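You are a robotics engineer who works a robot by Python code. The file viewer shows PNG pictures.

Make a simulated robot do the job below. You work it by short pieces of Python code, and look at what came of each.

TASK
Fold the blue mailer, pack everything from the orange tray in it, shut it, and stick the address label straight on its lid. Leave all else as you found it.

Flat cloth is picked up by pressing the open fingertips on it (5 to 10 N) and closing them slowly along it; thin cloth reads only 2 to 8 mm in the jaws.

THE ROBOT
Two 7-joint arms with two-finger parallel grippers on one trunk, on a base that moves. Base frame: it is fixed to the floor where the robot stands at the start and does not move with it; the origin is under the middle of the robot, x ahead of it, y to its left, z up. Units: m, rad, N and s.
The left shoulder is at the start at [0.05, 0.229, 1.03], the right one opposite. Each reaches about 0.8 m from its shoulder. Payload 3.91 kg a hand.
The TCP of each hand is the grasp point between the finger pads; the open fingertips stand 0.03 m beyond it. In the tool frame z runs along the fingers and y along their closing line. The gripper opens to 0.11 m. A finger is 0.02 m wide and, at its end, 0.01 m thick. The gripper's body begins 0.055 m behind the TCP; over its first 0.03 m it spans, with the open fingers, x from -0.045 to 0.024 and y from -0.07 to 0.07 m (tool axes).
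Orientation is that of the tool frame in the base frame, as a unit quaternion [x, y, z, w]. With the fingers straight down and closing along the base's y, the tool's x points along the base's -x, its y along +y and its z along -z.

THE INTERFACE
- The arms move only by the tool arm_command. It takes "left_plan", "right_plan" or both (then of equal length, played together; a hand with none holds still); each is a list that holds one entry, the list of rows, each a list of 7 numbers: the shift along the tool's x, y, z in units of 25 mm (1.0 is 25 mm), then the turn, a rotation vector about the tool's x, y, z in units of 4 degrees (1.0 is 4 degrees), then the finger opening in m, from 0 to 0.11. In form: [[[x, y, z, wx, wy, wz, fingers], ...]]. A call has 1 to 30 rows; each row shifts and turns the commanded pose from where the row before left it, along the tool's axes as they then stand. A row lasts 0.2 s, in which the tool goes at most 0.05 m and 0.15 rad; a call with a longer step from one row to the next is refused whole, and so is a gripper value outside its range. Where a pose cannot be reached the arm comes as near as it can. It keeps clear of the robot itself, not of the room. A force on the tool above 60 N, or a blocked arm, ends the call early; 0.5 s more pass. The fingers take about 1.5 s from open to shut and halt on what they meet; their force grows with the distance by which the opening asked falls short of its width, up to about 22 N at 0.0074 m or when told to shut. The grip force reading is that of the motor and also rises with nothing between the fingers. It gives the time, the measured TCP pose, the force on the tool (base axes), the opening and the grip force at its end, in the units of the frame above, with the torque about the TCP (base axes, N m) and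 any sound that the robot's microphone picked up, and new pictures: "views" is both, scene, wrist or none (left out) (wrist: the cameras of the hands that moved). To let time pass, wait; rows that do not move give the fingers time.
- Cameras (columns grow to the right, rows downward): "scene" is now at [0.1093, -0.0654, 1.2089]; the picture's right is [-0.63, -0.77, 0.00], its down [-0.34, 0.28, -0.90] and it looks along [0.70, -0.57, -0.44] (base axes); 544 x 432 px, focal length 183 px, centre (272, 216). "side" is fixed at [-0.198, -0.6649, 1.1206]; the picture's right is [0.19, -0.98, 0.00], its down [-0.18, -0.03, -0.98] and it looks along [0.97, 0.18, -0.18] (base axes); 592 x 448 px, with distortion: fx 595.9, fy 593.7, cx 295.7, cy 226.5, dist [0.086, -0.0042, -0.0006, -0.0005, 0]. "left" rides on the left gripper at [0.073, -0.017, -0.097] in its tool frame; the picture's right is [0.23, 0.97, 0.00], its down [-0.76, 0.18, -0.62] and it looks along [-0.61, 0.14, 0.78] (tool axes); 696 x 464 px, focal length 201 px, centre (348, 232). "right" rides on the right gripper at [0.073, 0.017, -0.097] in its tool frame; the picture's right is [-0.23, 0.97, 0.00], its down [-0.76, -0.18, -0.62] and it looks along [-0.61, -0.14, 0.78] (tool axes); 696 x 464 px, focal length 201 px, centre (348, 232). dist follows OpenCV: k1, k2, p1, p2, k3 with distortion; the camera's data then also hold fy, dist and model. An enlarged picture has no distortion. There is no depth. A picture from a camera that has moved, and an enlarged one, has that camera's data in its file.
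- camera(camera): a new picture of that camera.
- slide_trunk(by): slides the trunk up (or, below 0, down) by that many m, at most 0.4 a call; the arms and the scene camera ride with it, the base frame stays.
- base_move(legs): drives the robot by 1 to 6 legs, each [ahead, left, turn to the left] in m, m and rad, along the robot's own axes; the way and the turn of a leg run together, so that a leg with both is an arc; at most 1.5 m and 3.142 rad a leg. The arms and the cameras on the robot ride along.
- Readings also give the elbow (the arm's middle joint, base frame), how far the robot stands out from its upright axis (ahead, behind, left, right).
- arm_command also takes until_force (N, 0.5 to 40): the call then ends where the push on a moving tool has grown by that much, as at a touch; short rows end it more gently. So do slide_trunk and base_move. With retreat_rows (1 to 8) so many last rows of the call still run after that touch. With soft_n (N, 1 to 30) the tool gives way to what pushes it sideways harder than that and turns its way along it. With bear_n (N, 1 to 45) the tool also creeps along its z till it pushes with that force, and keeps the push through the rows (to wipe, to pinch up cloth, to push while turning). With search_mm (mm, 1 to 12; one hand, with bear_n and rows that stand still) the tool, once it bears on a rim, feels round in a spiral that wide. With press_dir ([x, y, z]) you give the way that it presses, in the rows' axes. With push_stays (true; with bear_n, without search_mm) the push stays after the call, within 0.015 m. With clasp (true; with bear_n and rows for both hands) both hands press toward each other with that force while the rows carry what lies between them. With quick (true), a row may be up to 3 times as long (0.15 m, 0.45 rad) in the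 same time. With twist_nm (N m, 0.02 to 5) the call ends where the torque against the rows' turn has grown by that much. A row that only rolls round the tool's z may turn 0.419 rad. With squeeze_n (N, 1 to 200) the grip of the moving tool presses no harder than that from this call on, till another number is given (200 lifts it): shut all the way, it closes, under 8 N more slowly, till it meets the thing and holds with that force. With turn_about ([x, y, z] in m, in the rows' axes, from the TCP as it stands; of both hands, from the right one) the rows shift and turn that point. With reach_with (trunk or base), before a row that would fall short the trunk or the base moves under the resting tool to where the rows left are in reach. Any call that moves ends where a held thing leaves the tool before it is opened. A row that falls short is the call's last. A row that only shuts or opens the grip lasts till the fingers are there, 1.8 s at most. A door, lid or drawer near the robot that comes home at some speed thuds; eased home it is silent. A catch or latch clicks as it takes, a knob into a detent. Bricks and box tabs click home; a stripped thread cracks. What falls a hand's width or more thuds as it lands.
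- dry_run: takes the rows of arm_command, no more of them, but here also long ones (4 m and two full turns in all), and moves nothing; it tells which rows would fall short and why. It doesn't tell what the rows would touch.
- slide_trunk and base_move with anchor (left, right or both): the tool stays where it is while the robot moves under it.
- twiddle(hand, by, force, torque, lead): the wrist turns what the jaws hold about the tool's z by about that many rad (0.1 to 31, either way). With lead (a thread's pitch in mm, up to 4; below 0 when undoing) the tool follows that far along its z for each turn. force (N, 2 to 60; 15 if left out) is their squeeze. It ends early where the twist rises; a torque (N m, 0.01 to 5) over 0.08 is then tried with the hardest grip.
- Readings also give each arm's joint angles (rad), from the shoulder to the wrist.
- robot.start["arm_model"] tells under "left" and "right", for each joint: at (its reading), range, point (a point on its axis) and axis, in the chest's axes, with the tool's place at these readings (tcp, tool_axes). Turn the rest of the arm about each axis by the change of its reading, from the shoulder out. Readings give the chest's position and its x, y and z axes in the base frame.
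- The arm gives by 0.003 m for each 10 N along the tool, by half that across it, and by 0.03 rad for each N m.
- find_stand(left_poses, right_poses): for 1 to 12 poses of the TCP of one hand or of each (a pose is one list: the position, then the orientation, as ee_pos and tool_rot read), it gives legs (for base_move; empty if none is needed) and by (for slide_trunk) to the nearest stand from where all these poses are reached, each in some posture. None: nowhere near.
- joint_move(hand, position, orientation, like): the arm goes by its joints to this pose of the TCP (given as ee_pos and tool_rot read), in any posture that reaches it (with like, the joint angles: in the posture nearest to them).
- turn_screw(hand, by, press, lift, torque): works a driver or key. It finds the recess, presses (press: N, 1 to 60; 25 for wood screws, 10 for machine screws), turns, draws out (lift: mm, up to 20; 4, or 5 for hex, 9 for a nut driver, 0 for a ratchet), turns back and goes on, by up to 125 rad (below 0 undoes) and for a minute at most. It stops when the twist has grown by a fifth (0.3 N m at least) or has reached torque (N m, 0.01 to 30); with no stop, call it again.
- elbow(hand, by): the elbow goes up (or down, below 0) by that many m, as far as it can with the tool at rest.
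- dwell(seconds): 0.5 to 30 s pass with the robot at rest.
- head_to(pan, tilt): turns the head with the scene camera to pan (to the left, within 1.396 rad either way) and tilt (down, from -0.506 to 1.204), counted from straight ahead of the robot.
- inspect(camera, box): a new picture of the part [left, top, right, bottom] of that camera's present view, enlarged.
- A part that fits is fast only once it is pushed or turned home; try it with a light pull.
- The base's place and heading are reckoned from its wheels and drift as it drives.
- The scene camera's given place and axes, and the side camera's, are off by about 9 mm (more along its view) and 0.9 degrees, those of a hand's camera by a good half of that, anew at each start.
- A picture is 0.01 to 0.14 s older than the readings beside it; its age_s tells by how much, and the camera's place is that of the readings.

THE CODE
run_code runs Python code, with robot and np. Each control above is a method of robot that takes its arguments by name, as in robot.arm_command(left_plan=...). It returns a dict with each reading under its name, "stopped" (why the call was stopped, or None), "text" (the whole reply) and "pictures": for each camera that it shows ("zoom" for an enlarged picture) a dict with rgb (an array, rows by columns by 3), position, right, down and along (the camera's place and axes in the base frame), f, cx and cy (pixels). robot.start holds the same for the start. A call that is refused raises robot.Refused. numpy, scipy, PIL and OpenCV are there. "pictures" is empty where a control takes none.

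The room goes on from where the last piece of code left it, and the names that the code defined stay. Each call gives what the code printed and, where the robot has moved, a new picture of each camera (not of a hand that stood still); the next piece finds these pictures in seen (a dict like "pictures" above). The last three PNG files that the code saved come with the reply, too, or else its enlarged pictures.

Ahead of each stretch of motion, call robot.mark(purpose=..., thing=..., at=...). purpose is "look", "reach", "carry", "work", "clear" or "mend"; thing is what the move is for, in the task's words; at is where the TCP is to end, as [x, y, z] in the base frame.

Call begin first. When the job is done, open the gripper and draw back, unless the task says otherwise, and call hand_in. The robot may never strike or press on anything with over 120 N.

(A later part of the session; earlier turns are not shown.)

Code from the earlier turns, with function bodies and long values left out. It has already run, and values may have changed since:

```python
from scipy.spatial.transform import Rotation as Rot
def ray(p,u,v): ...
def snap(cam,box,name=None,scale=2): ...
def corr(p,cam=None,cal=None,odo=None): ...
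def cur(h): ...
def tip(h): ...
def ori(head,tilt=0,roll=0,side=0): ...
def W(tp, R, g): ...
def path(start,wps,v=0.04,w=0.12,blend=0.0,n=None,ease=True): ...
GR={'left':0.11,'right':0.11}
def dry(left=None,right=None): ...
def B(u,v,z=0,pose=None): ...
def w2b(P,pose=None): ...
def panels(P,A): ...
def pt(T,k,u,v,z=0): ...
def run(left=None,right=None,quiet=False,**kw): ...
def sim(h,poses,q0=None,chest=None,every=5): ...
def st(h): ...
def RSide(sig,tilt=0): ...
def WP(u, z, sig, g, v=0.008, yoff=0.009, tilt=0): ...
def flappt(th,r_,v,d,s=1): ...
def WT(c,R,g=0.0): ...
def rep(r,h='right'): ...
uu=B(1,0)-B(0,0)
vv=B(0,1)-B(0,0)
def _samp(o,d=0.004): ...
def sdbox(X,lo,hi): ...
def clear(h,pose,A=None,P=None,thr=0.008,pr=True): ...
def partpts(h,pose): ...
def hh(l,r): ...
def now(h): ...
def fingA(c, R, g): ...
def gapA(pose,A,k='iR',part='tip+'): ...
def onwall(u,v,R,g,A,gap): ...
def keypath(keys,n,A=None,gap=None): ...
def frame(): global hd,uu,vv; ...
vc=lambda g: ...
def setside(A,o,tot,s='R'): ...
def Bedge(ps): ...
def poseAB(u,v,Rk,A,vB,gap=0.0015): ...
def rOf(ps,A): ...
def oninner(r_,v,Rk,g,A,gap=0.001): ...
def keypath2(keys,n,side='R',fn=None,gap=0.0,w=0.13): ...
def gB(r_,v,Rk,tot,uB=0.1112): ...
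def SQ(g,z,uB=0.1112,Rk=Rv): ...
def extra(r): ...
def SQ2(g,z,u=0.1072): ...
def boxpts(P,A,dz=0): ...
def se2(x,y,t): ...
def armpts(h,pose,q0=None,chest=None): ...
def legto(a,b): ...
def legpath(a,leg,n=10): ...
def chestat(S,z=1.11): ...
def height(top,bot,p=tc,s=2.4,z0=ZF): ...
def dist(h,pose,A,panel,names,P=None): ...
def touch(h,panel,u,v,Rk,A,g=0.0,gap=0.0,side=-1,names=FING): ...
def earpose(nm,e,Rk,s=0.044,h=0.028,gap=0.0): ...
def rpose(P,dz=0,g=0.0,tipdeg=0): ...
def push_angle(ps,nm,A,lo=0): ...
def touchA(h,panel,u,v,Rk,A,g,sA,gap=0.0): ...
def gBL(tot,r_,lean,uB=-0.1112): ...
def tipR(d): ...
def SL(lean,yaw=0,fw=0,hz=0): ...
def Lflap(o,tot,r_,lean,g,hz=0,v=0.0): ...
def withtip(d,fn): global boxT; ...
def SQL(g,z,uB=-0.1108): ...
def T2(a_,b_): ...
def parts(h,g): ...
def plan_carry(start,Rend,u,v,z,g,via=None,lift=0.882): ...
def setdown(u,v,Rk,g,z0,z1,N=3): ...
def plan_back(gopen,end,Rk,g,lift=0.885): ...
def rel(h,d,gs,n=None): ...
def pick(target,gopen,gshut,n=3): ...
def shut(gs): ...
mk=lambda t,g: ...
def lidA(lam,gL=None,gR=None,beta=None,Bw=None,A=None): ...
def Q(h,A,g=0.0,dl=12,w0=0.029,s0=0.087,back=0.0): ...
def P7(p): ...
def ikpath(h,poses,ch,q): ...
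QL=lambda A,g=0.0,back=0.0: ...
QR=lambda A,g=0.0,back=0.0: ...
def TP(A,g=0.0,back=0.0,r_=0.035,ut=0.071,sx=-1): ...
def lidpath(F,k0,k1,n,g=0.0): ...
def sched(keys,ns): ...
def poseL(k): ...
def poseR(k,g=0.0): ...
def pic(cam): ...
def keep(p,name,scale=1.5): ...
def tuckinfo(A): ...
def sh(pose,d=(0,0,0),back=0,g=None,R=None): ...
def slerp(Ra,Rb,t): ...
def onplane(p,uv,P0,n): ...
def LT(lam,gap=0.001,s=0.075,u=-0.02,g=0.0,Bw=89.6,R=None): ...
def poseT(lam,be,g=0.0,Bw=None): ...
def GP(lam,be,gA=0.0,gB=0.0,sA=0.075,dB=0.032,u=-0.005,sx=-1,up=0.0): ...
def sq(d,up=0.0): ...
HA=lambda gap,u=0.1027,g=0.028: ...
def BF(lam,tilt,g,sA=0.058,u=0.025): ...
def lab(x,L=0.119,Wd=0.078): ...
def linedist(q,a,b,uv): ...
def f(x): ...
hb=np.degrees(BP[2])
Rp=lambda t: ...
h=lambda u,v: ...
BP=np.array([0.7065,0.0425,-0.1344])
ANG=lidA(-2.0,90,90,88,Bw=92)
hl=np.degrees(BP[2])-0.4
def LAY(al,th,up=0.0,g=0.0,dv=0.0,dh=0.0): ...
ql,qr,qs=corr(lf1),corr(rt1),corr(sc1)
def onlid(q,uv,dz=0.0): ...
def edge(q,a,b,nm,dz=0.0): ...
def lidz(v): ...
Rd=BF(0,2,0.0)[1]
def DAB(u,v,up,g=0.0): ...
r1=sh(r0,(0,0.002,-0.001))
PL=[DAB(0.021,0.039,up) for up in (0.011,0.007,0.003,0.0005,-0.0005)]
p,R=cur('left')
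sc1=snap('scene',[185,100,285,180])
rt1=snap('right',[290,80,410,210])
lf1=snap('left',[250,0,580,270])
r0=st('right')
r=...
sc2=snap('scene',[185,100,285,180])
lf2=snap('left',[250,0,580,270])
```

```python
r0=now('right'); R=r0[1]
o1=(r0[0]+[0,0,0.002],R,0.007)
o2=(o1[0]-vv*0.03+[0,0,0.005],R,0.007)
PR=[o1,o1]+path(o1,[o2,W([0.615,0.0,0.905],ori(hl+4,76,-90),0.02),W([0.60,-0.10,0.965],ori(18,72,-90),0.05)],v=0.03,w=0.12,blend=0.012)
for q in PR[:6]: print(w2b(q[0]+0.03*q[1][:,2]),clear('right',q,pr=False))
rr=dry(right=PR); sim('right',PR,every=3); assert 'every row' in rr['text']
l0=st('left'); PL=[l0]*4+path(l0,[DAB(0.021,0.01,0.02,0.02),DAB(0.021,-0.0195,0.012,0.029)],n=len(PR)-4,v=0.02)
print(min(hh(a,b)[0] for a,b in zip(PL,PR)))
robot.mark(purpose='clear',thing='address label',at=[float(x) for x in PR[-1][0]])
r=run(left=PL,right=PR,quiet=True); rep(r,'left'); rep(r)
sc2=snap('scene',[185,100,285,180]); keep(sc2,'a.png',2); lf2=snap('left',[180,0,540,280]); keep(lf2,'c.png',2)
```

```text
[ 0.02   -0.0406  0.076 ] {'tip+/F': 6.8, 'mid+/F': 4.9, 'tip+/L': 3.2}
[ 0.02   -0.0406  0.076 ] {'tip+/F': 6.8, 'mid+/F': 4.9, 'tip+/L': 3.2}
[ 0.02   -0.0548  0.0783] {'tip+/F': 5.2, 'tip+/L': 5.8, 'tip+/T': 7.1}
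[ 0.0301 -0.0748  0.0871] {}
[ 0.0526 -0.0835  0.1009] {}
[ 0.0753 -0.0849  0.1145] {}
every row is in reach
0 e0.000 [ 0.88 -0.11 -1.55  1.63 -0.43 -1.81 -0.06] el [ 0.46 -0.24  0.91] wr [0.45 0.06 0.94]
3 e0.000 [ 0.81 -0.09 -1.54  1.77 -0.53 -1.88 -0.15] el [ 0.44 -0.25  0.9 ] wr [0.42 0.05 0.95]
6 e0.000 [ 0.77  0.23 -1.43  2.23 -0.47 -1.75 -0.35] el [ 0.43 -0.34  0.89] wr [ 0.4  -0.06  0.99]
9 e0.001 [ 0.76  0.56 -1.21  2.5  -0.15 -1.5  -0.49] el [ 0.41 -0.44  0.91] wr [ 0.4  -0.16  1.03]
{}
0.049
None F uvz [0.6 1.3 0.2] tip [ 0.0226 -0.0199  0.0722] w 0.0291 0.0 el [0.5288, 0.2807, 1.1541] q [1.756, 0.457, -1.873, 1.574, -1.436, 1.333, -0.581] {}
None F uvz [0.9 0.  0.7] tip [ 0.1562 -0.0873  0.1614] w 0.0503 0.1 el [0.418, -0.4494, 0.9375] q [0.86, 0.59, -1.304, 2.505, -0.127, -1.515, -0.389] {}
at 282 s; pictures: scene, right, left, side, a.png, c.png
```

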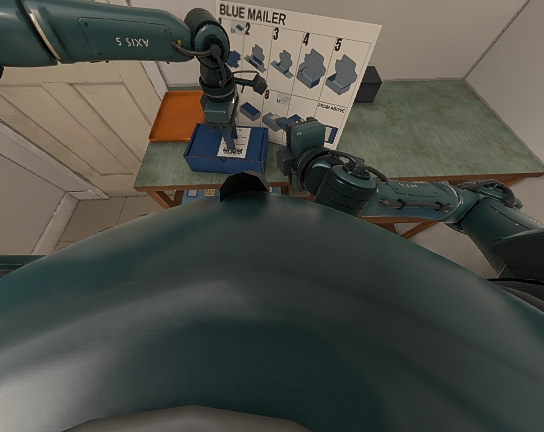

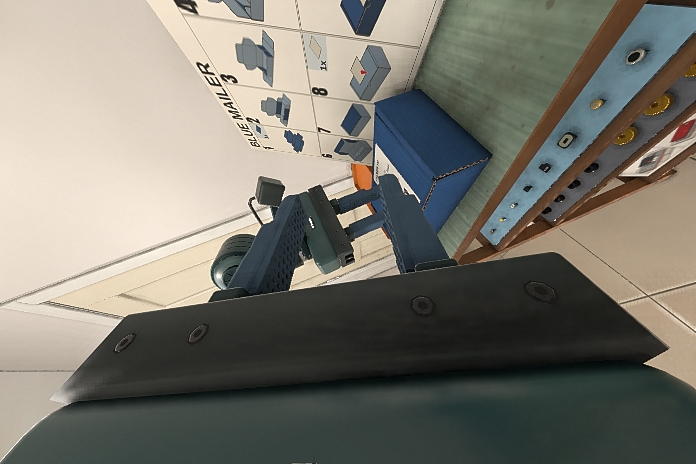

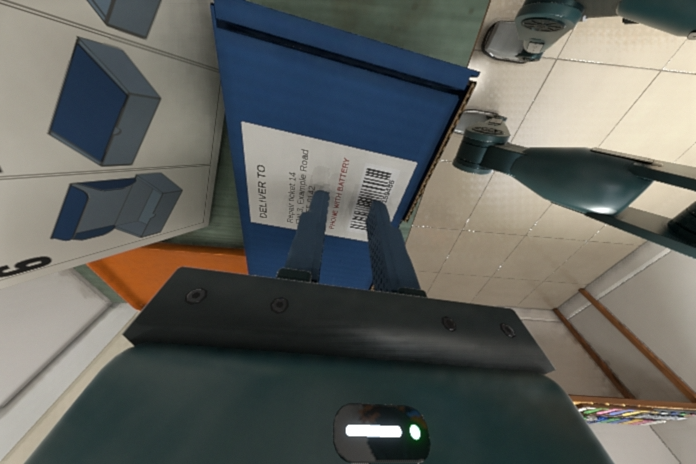

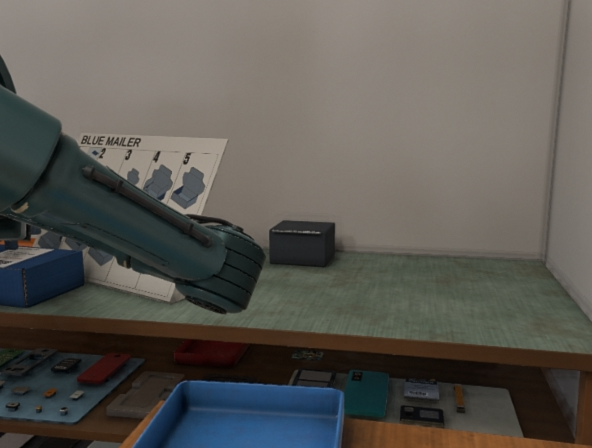

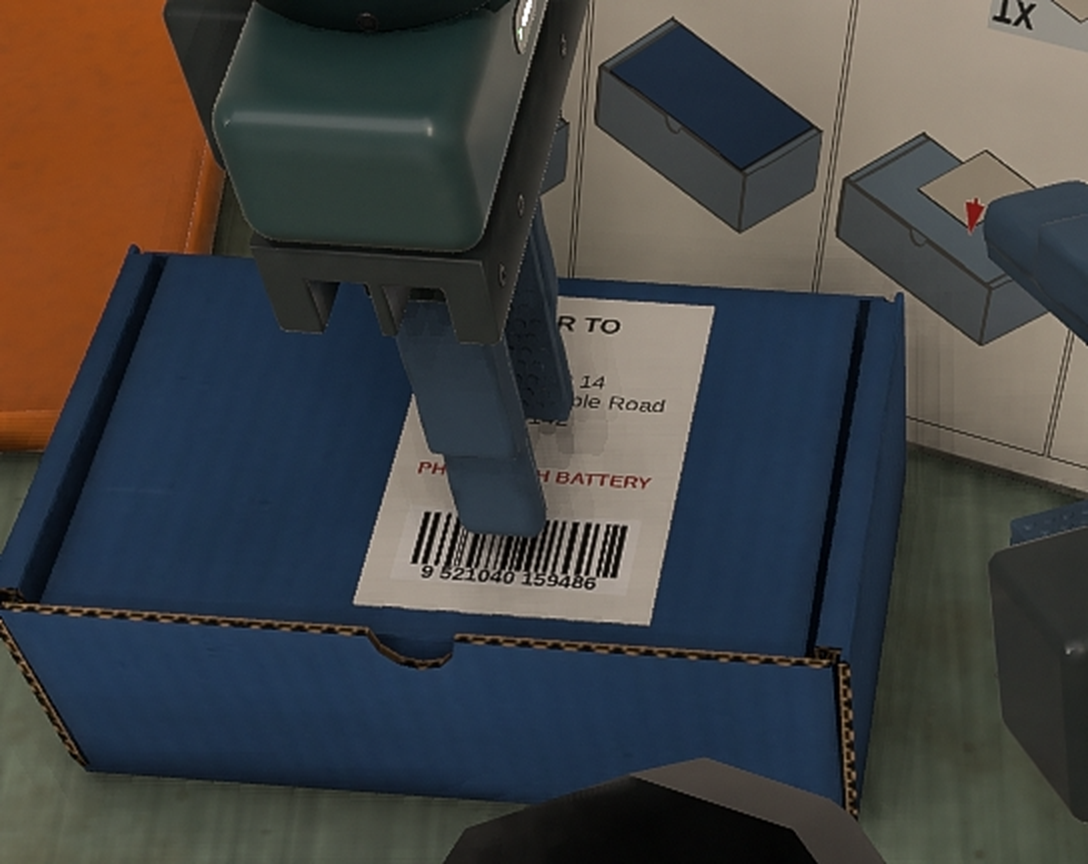

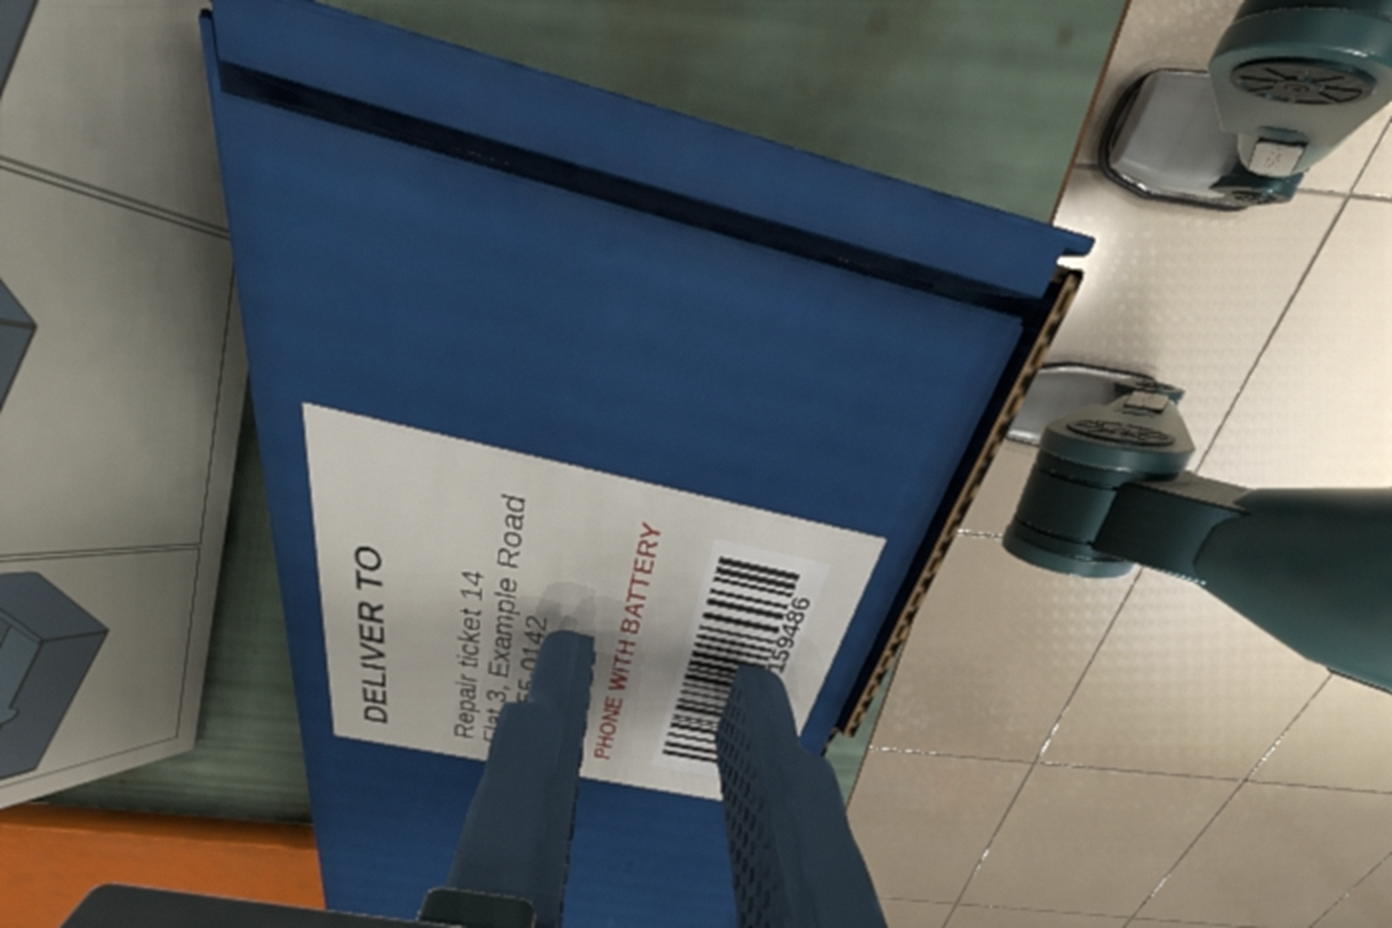

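```python
PL=[DAB(0.021,-0.0205,up,0.029) for up in (0.006,0.002,0.0,-0.0015)]
robot.mark(purpose='work',thing='address label',at=[float(x) for x in PL[-1][0]])
r=run(left=PL,quiet=True); rep(r,'left')
p,R=cur('left'); r=run(left=[(p,R,0.029)]*8,bear_n=20,quiet=True); rep(r,'left'); extra(r)
F=np.array(r['left_force']); T=np.array(r['left_torque']); p,R=cur('left'); Tt=T+np.cross(-0.03*R[:,2],F); print(T,F,'centre of pressure v',(Tt@uu)/F[2],'u',-(Tt@vv)/F[2])
keep(snap('scene',[185,100,285,180]),'a.png',2); keep(snap('left',[180,0,540,280]),'c.png',2)
```

```text
None F uvz [-0.2 -0.6  6.4] tip [ 0.0232 -0.0204  0.0608] w 0.0293 0.4 el [0.5344, 0.2784, 1.1499] q [1.735, 0.456, -1.881, 1.573, -1.454, 1.316, -0.578] {}
None F uvz [-7.2 -3.1 18.8] tip [ 0.0232 -0.0203  0.0607] w 0.0297 0.9 el [0.5316, 0.2775, 1.1501] q [1.733, 0.45, -1.881, 1.566, -1.456, 1.319, -0.578] {}
{"left joints allow a turn about the tool's z of": [2.443, -3.84]}
[ 0.13  0.25 -0.07] [-2.6  7.6 19.1] centre of pressure v -0.009421091139544672 u 0.0064442592473808805
at 285 s; pictures: scene, left, side, a.png, c.png
```

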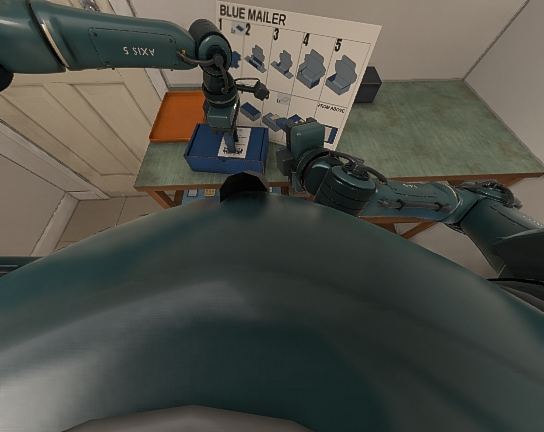

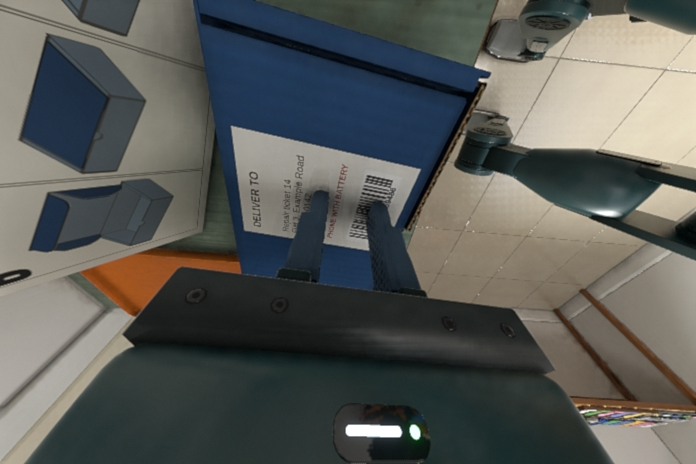

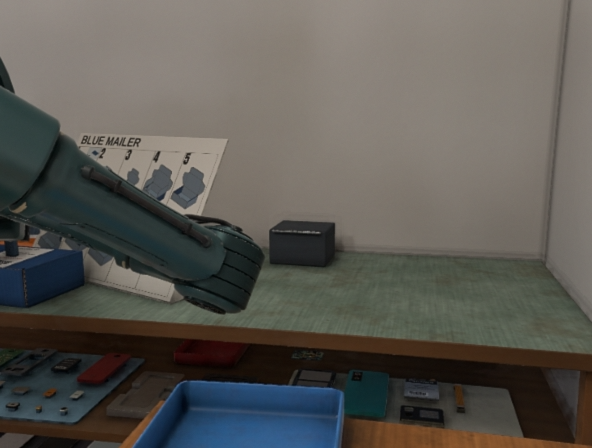

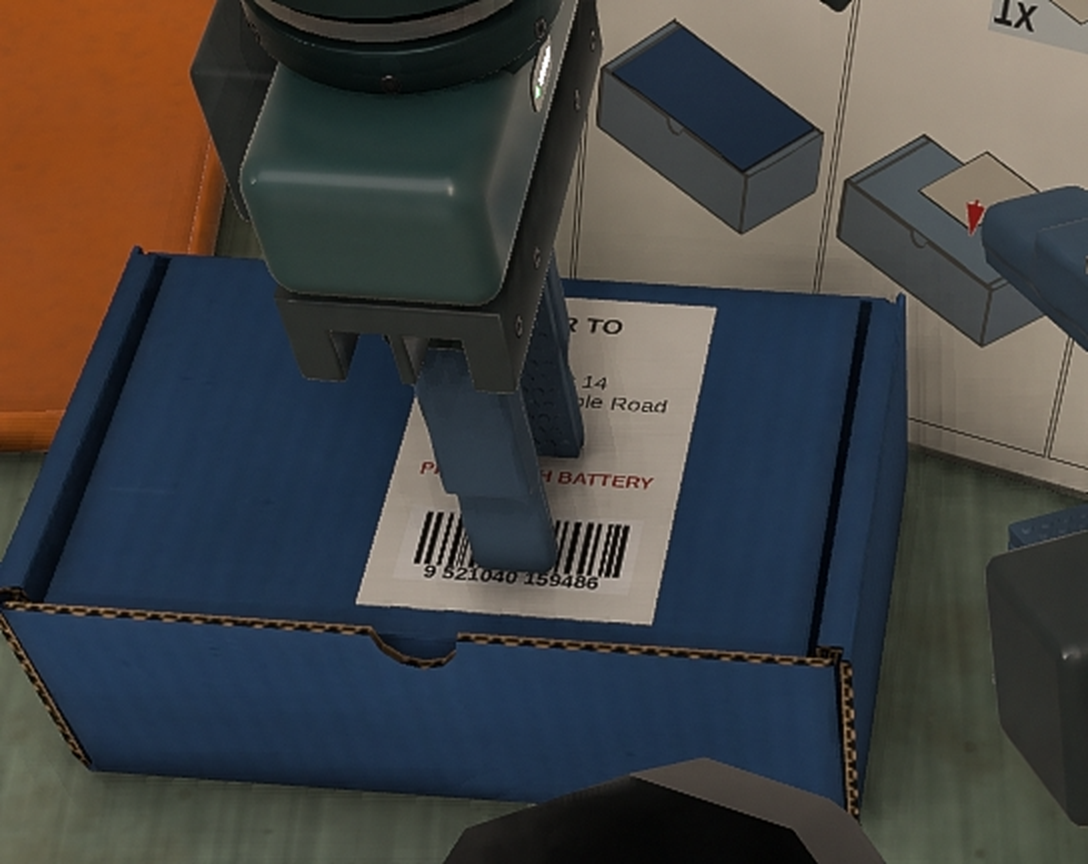

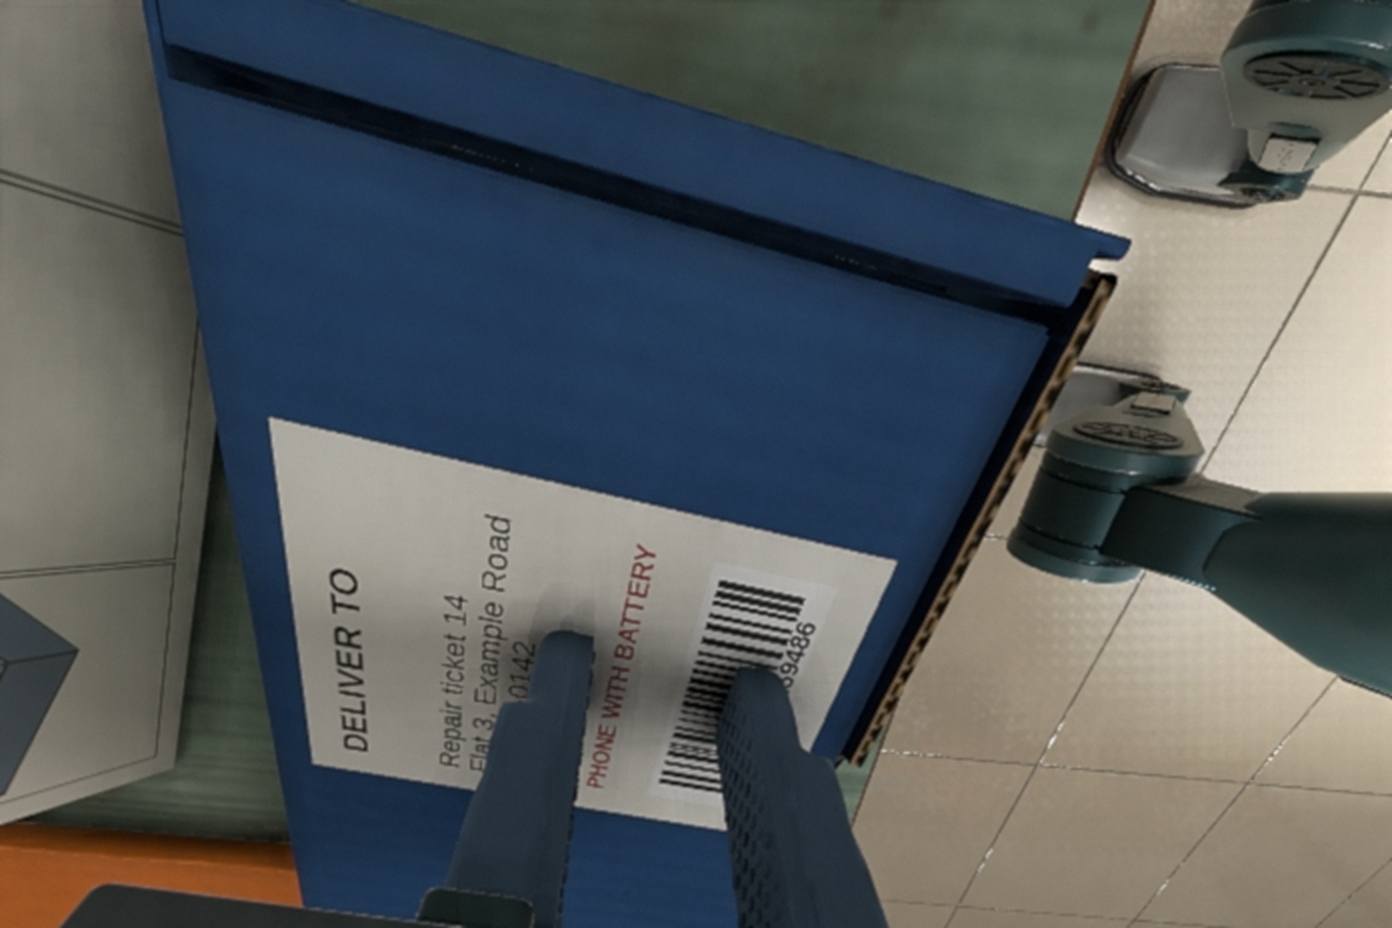

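```python
p,R,_=st('left'); tp_=p+0.03*R[:,2]
Rk=Rot.from_rotvec(-uu*np.radians(1.8)).as_matrix()@R
print('back finger dz',((Rk-R)@(R.T@vv)*0.02)[2])
q=W(tp_,Rk,0.029)
robot.mark(purpose='work',thing='address label',at=[float(x) for x in q[0]])
r=run(left=[q]*7,bear_n=18,quiet=True); rep(r,'left')
F=np.array(r['left_force']); T=np.array(r['left_torque']); p,R=cur('left'); Tt=T+np.cross(-0.03*R[:,2],F); print(T,F,'centre of pressure v',(Tt@uu)/F[2],'u',-(Tt@vv)/F[2])
```

```text
back finger dz -0.0006282151815625655
None F uvz [-6.  -3.9 17.6] tip [ 0.023  -0.0197  0.0608] w 0.0284 0.1 el [0.5307, 0.2759, 1.1476] q [1.73, 0.443, -1.878, 1.548, -1.443, 1.33, -0.586] {}
[ 0.03 -0.21  0.06] [-4.   6.  17.7] centre of pressure v 0.01881307850510329 u 0.006078741835768173
at 287 s; pictures: scene, side
```

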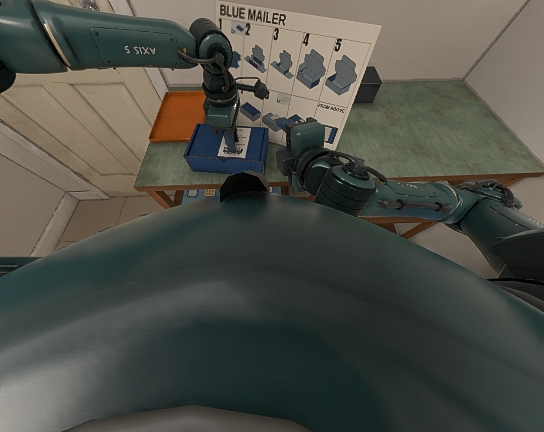

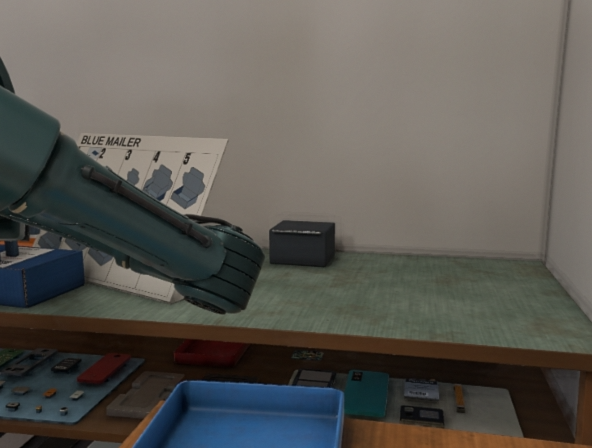

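```python
Rd=BF(0,1.7,0.0)[1]; g=0.084; vc=-0.002
l0=now('left')
PL=[sh(l0,(0,0,0.003)),DAB(0.024,-0.018,0.009,0.04),DAB(0.031,-0.013,0.012,0.055),DAB(0.039,-0.007,0.012,0.07),DAB(0.045,vc,0.009,g),DAB(0.045,vc,0.003,g),DAB(0.045,vc,-0.002,g)]+[DAB(0.045,vc,-0.0042,g)]*3
PL+=[DAB(0.045,vc,0.002,g),DAB(0.04,vc,0.01,g),DAB(0.02,vc,0.013,g),DAB(0.0,vc,0.01,g),DAB(-0.005,vc,0.003,g),DAB(-0.005,vc,-0.002,g)]+[DAB(-0.005,vc,-0.0042,g)]*3
robot.mark(purpose='work',thing='corners of the address label',at=[float(x) for x in PL[-1][0]])
r=run(left=PL,quiet=True); rep(r,'left'); print(r['left_torque'])
l0=now('left')
PU=[sh(l0,(0,0,0.003))]+path(sh(l0,(0,0,0.003)),[sh(l0,(0,0,0.04)),W(B(-0.06,-0.02,0.20),ori(hb-10,8,0)@np.eye(3) if False else l0[1],0.09)],v=0.035,blend=0.02)
rr=dry(left=PU); assert 'every row' in rr['text']
robot.mark(purpose='clear',thing='blue mailer',at=[float(x) for x in PU[-1][0]])
r=run(left=PU,quiet=True); rep(r,'left')
sc2=snap('scene',[180,105,280,185]); keep(sc2,'a.png',2); lf2=snap('left',[220,0,560,280]); keep(lf2,'b.png',2); rt2=snap('right',[340,60,530,250]); keep(rt2,'c.png',2)
```

```text
None F uvz [ 2.  -3.8 17.1] tip [-0.003  -0.0016  0.0609] w 0.0831 0.0 el [0.5288, 0.288, 1.1433] q [1.709, 0.489, -1.859, 1.491, -1.447, 1.333, -0.696] {}
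[0.03, -0.38, -0.08]
every row is in reach
None F uvz [-0.4 -0.1 -0.7] tip [-0.0594 -0.0176  0.1942] w 0.09 0.0 el [0.4957, 0.3323, 1.1981] q [1.948, 0.644, -1.77, 1.524, -1.276, 1.588, -0.82] {}
at 293 s; pictures: scene, left, side, a.png, b.png, c.png
```

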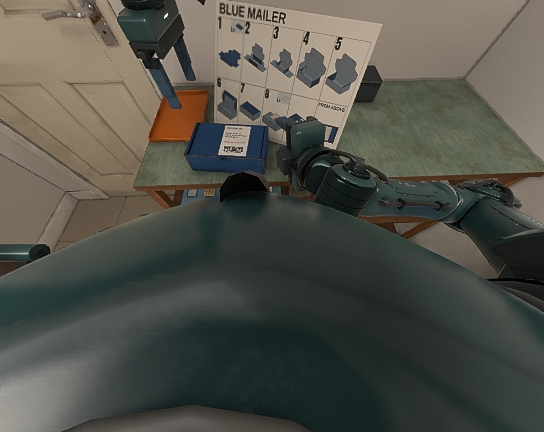

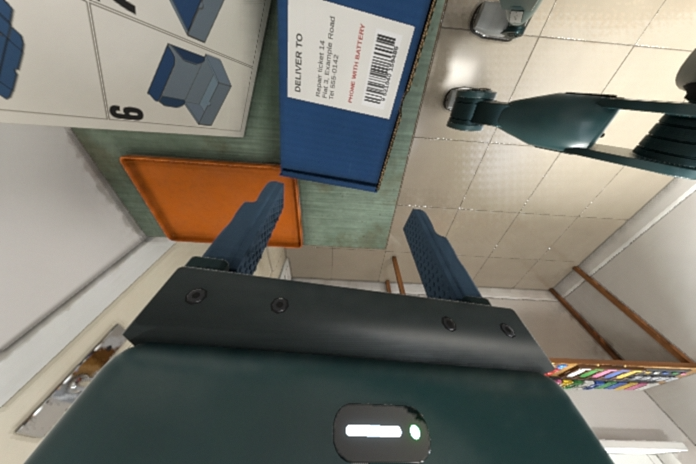

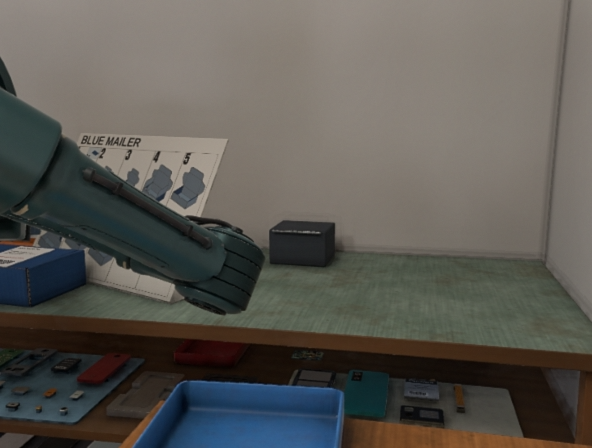

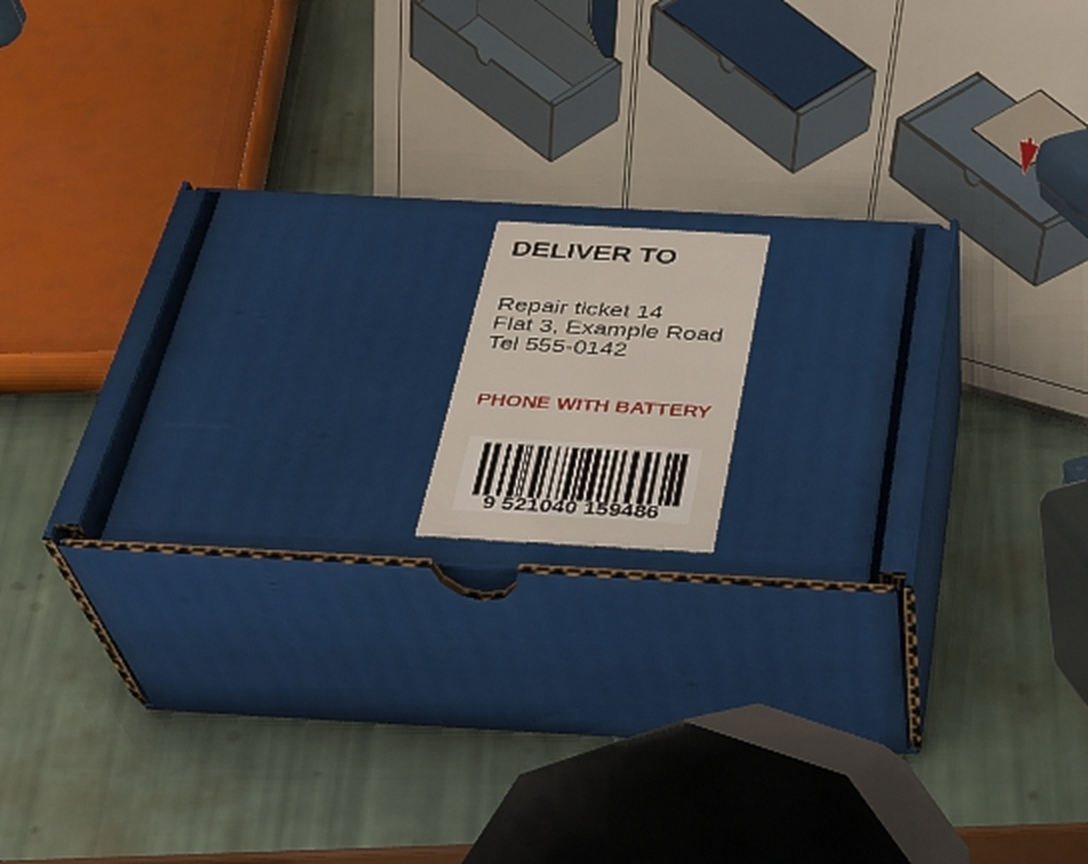

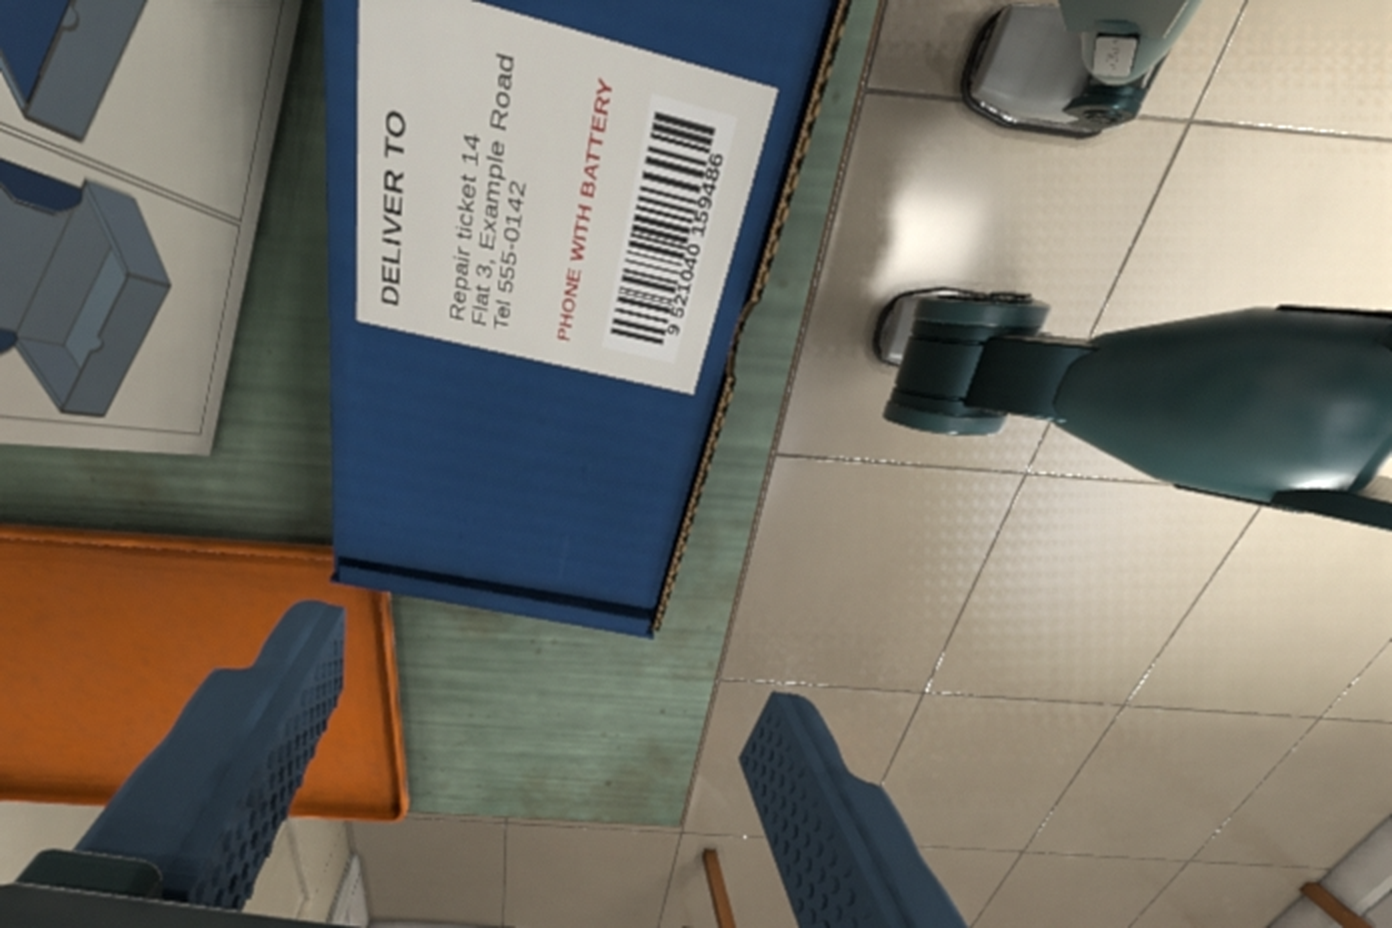

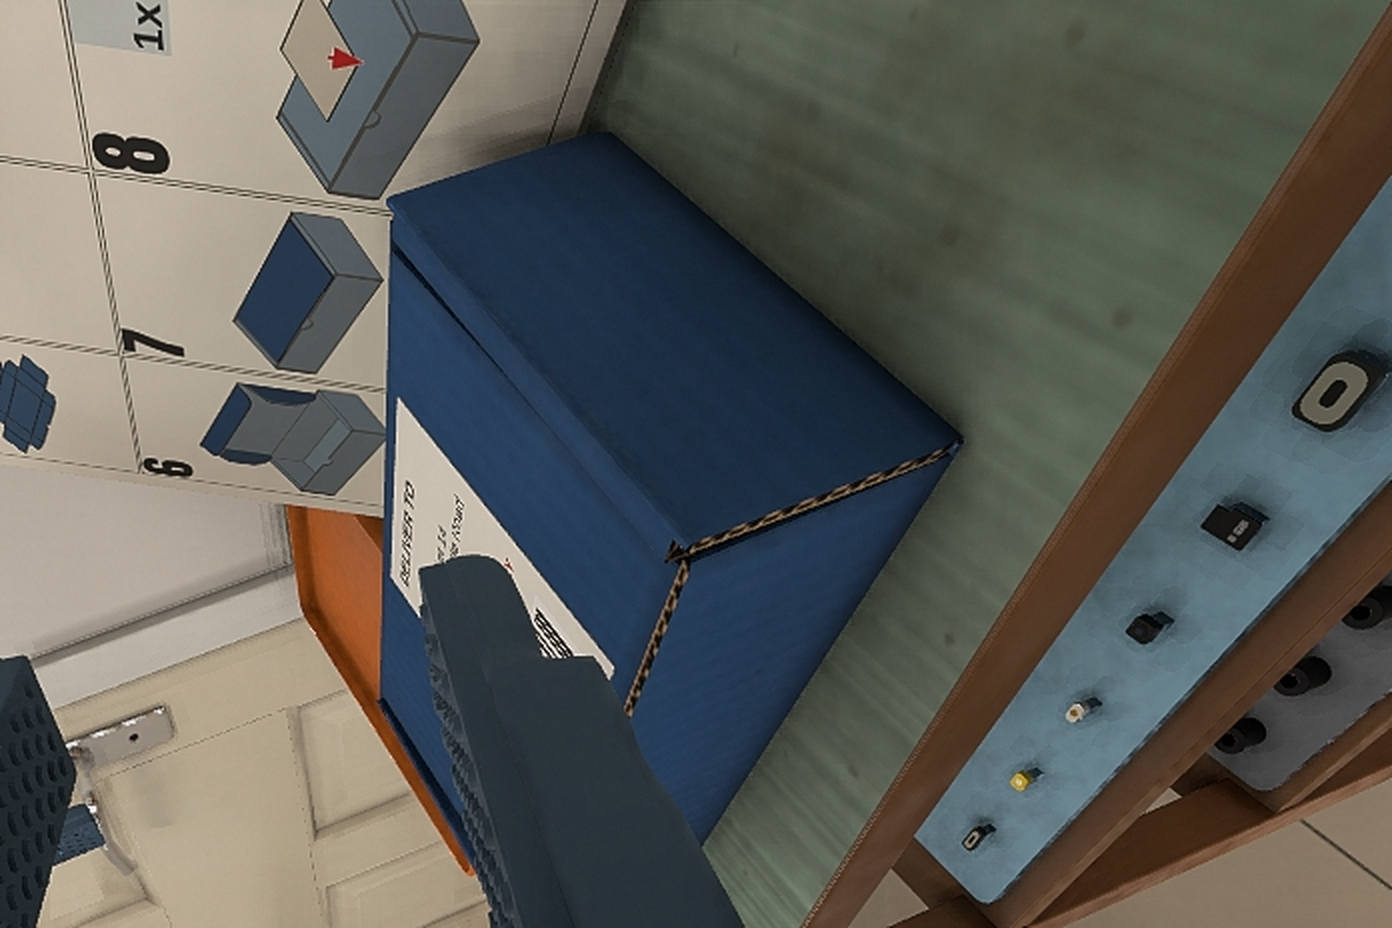

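```python
qs,ql=corr(sc2),corr(lf2)
edge(qs,(770,237),(498,222),'label far',0.0005); edge(qs,(713,553),(416,535),'label front',0.0005); edge(qs,(770,237),(713,553),'label right',0.0005); edge(qs,(498,222),(416,535),'label left',0.0005)
edge(qs,(913,228),(220,193),'lid back'); edge(qs,(913,228),(872,578),'lid right'); edge(qs,(220,193),(103,535),'lid left')
edge(ql,(357,320),(694,394),'L label left',0.0005); edge(ql,(339,558),(655,610),'L lid left')
keep(snap('scene',[140,80,220,150]),'a.png',1.5); keep(pic('scene'),'b.png',2); keep(pic('side'),'c.png',1.5)
print(GR, tip('left'), tip('right'))
```

```text
label far [0.0582 0.0591 0.0632] [-0.0179  0.0583  0.0632] 0.54
label front [ 0.0599 -0.0549  0.0592] [-0.016  -0.0557  0.0592] 0.6
label right [0.0582 0.0591 0.0632] [ 0.0599 -0.0549  0.0592] 0.84
label left [-0.0179  0.0583  0.0632] [-0.016  -0.0557  0.0592] 0.95
lid back [0.0971 0.0667 0.063 ] [-0.0984  0.0636  0.0629] 0.89
lid right [0.0971 0.0667 0.063 ] [ 0.1007 -0.0589  0.0586] 1.64
lid left [-0.0984  0.0636  0.0629] [-0.0955 -0.0622  0.0585] 1.28
L label left [-0.0166  0.0572  0.0632] [-0.0152 -0.0566  0.0592] 0.71
L lid left [-0.0973  0.0626  0.0629] [-0.0949 -0.0667  0.0583] 1.06
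{'left': 0.09, 'right': 0.05} [0.697  0.1038 0.9972] [ 0.6    -0.1009  0.9637]
at 293 s; pictures: a.png, b.png, c.png
```

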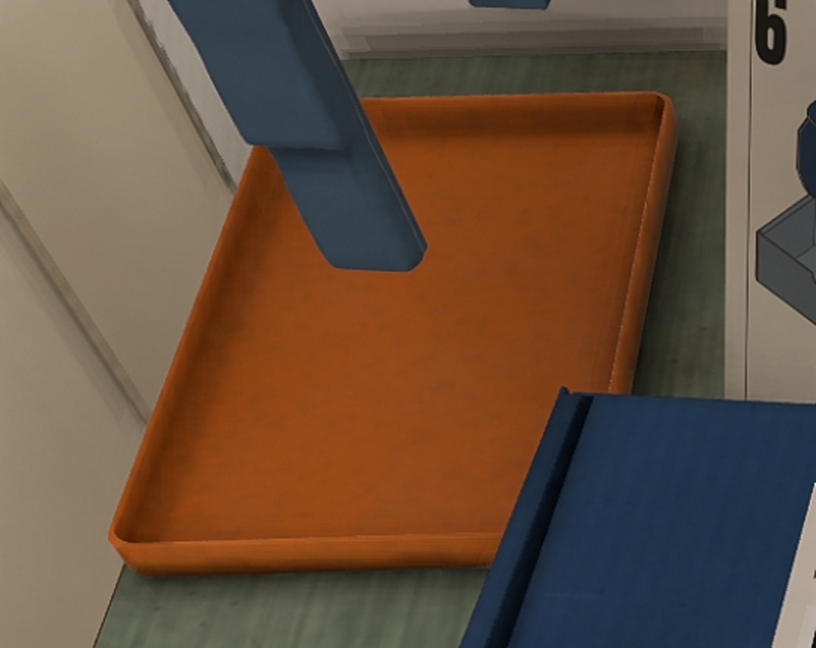

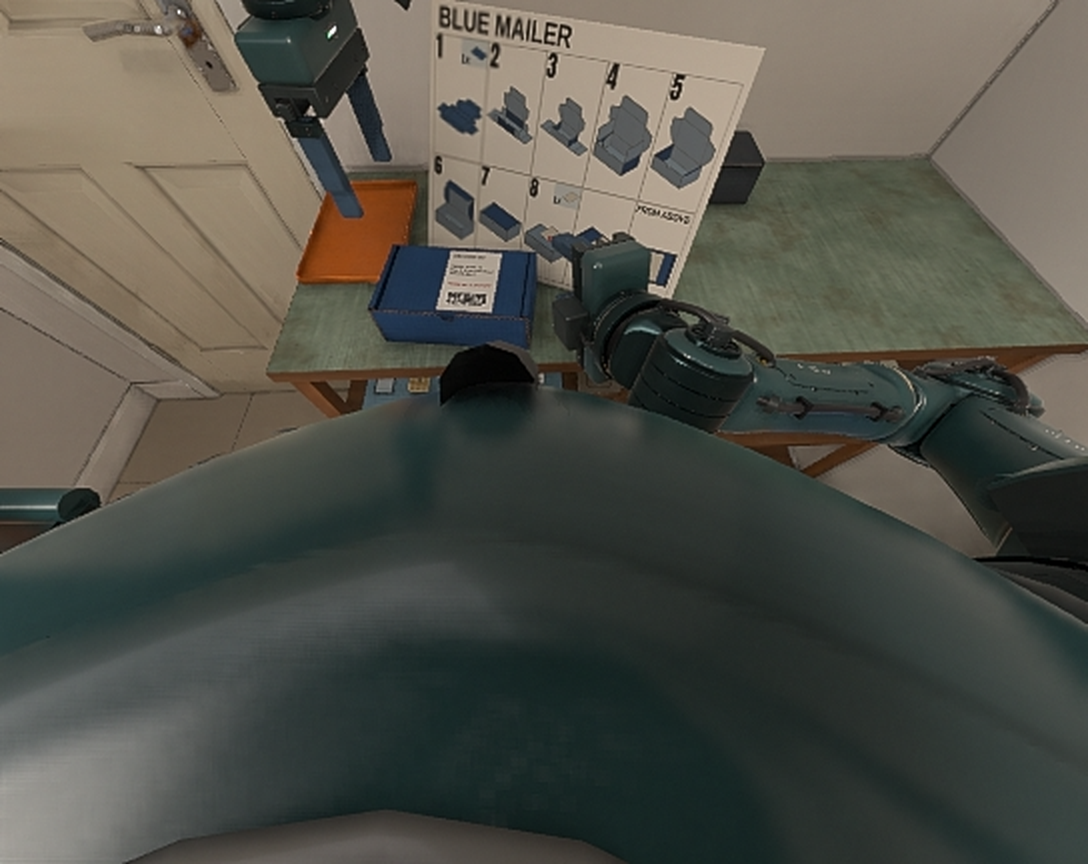

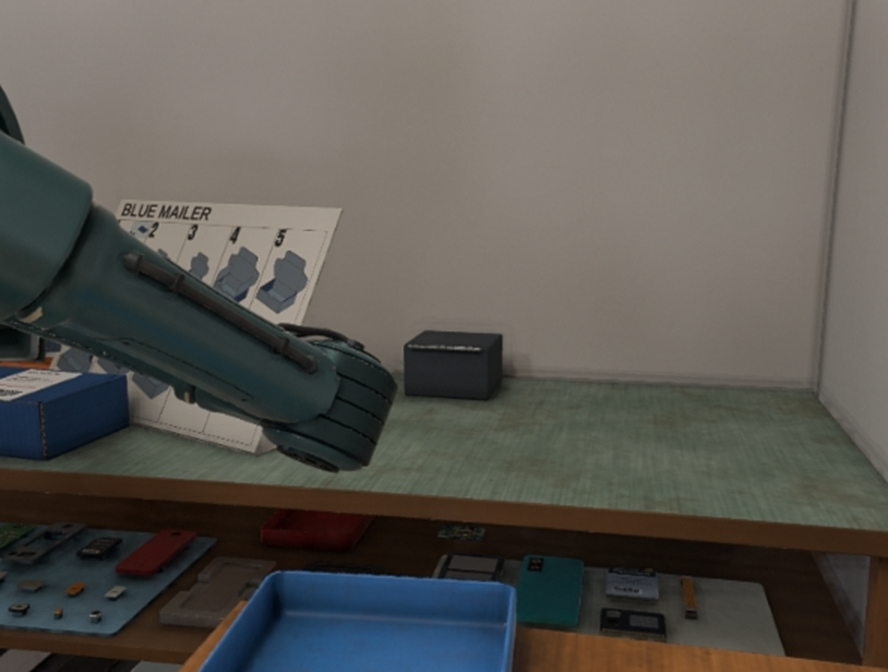

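Request:
hand_in()

```text
Handed in.
```

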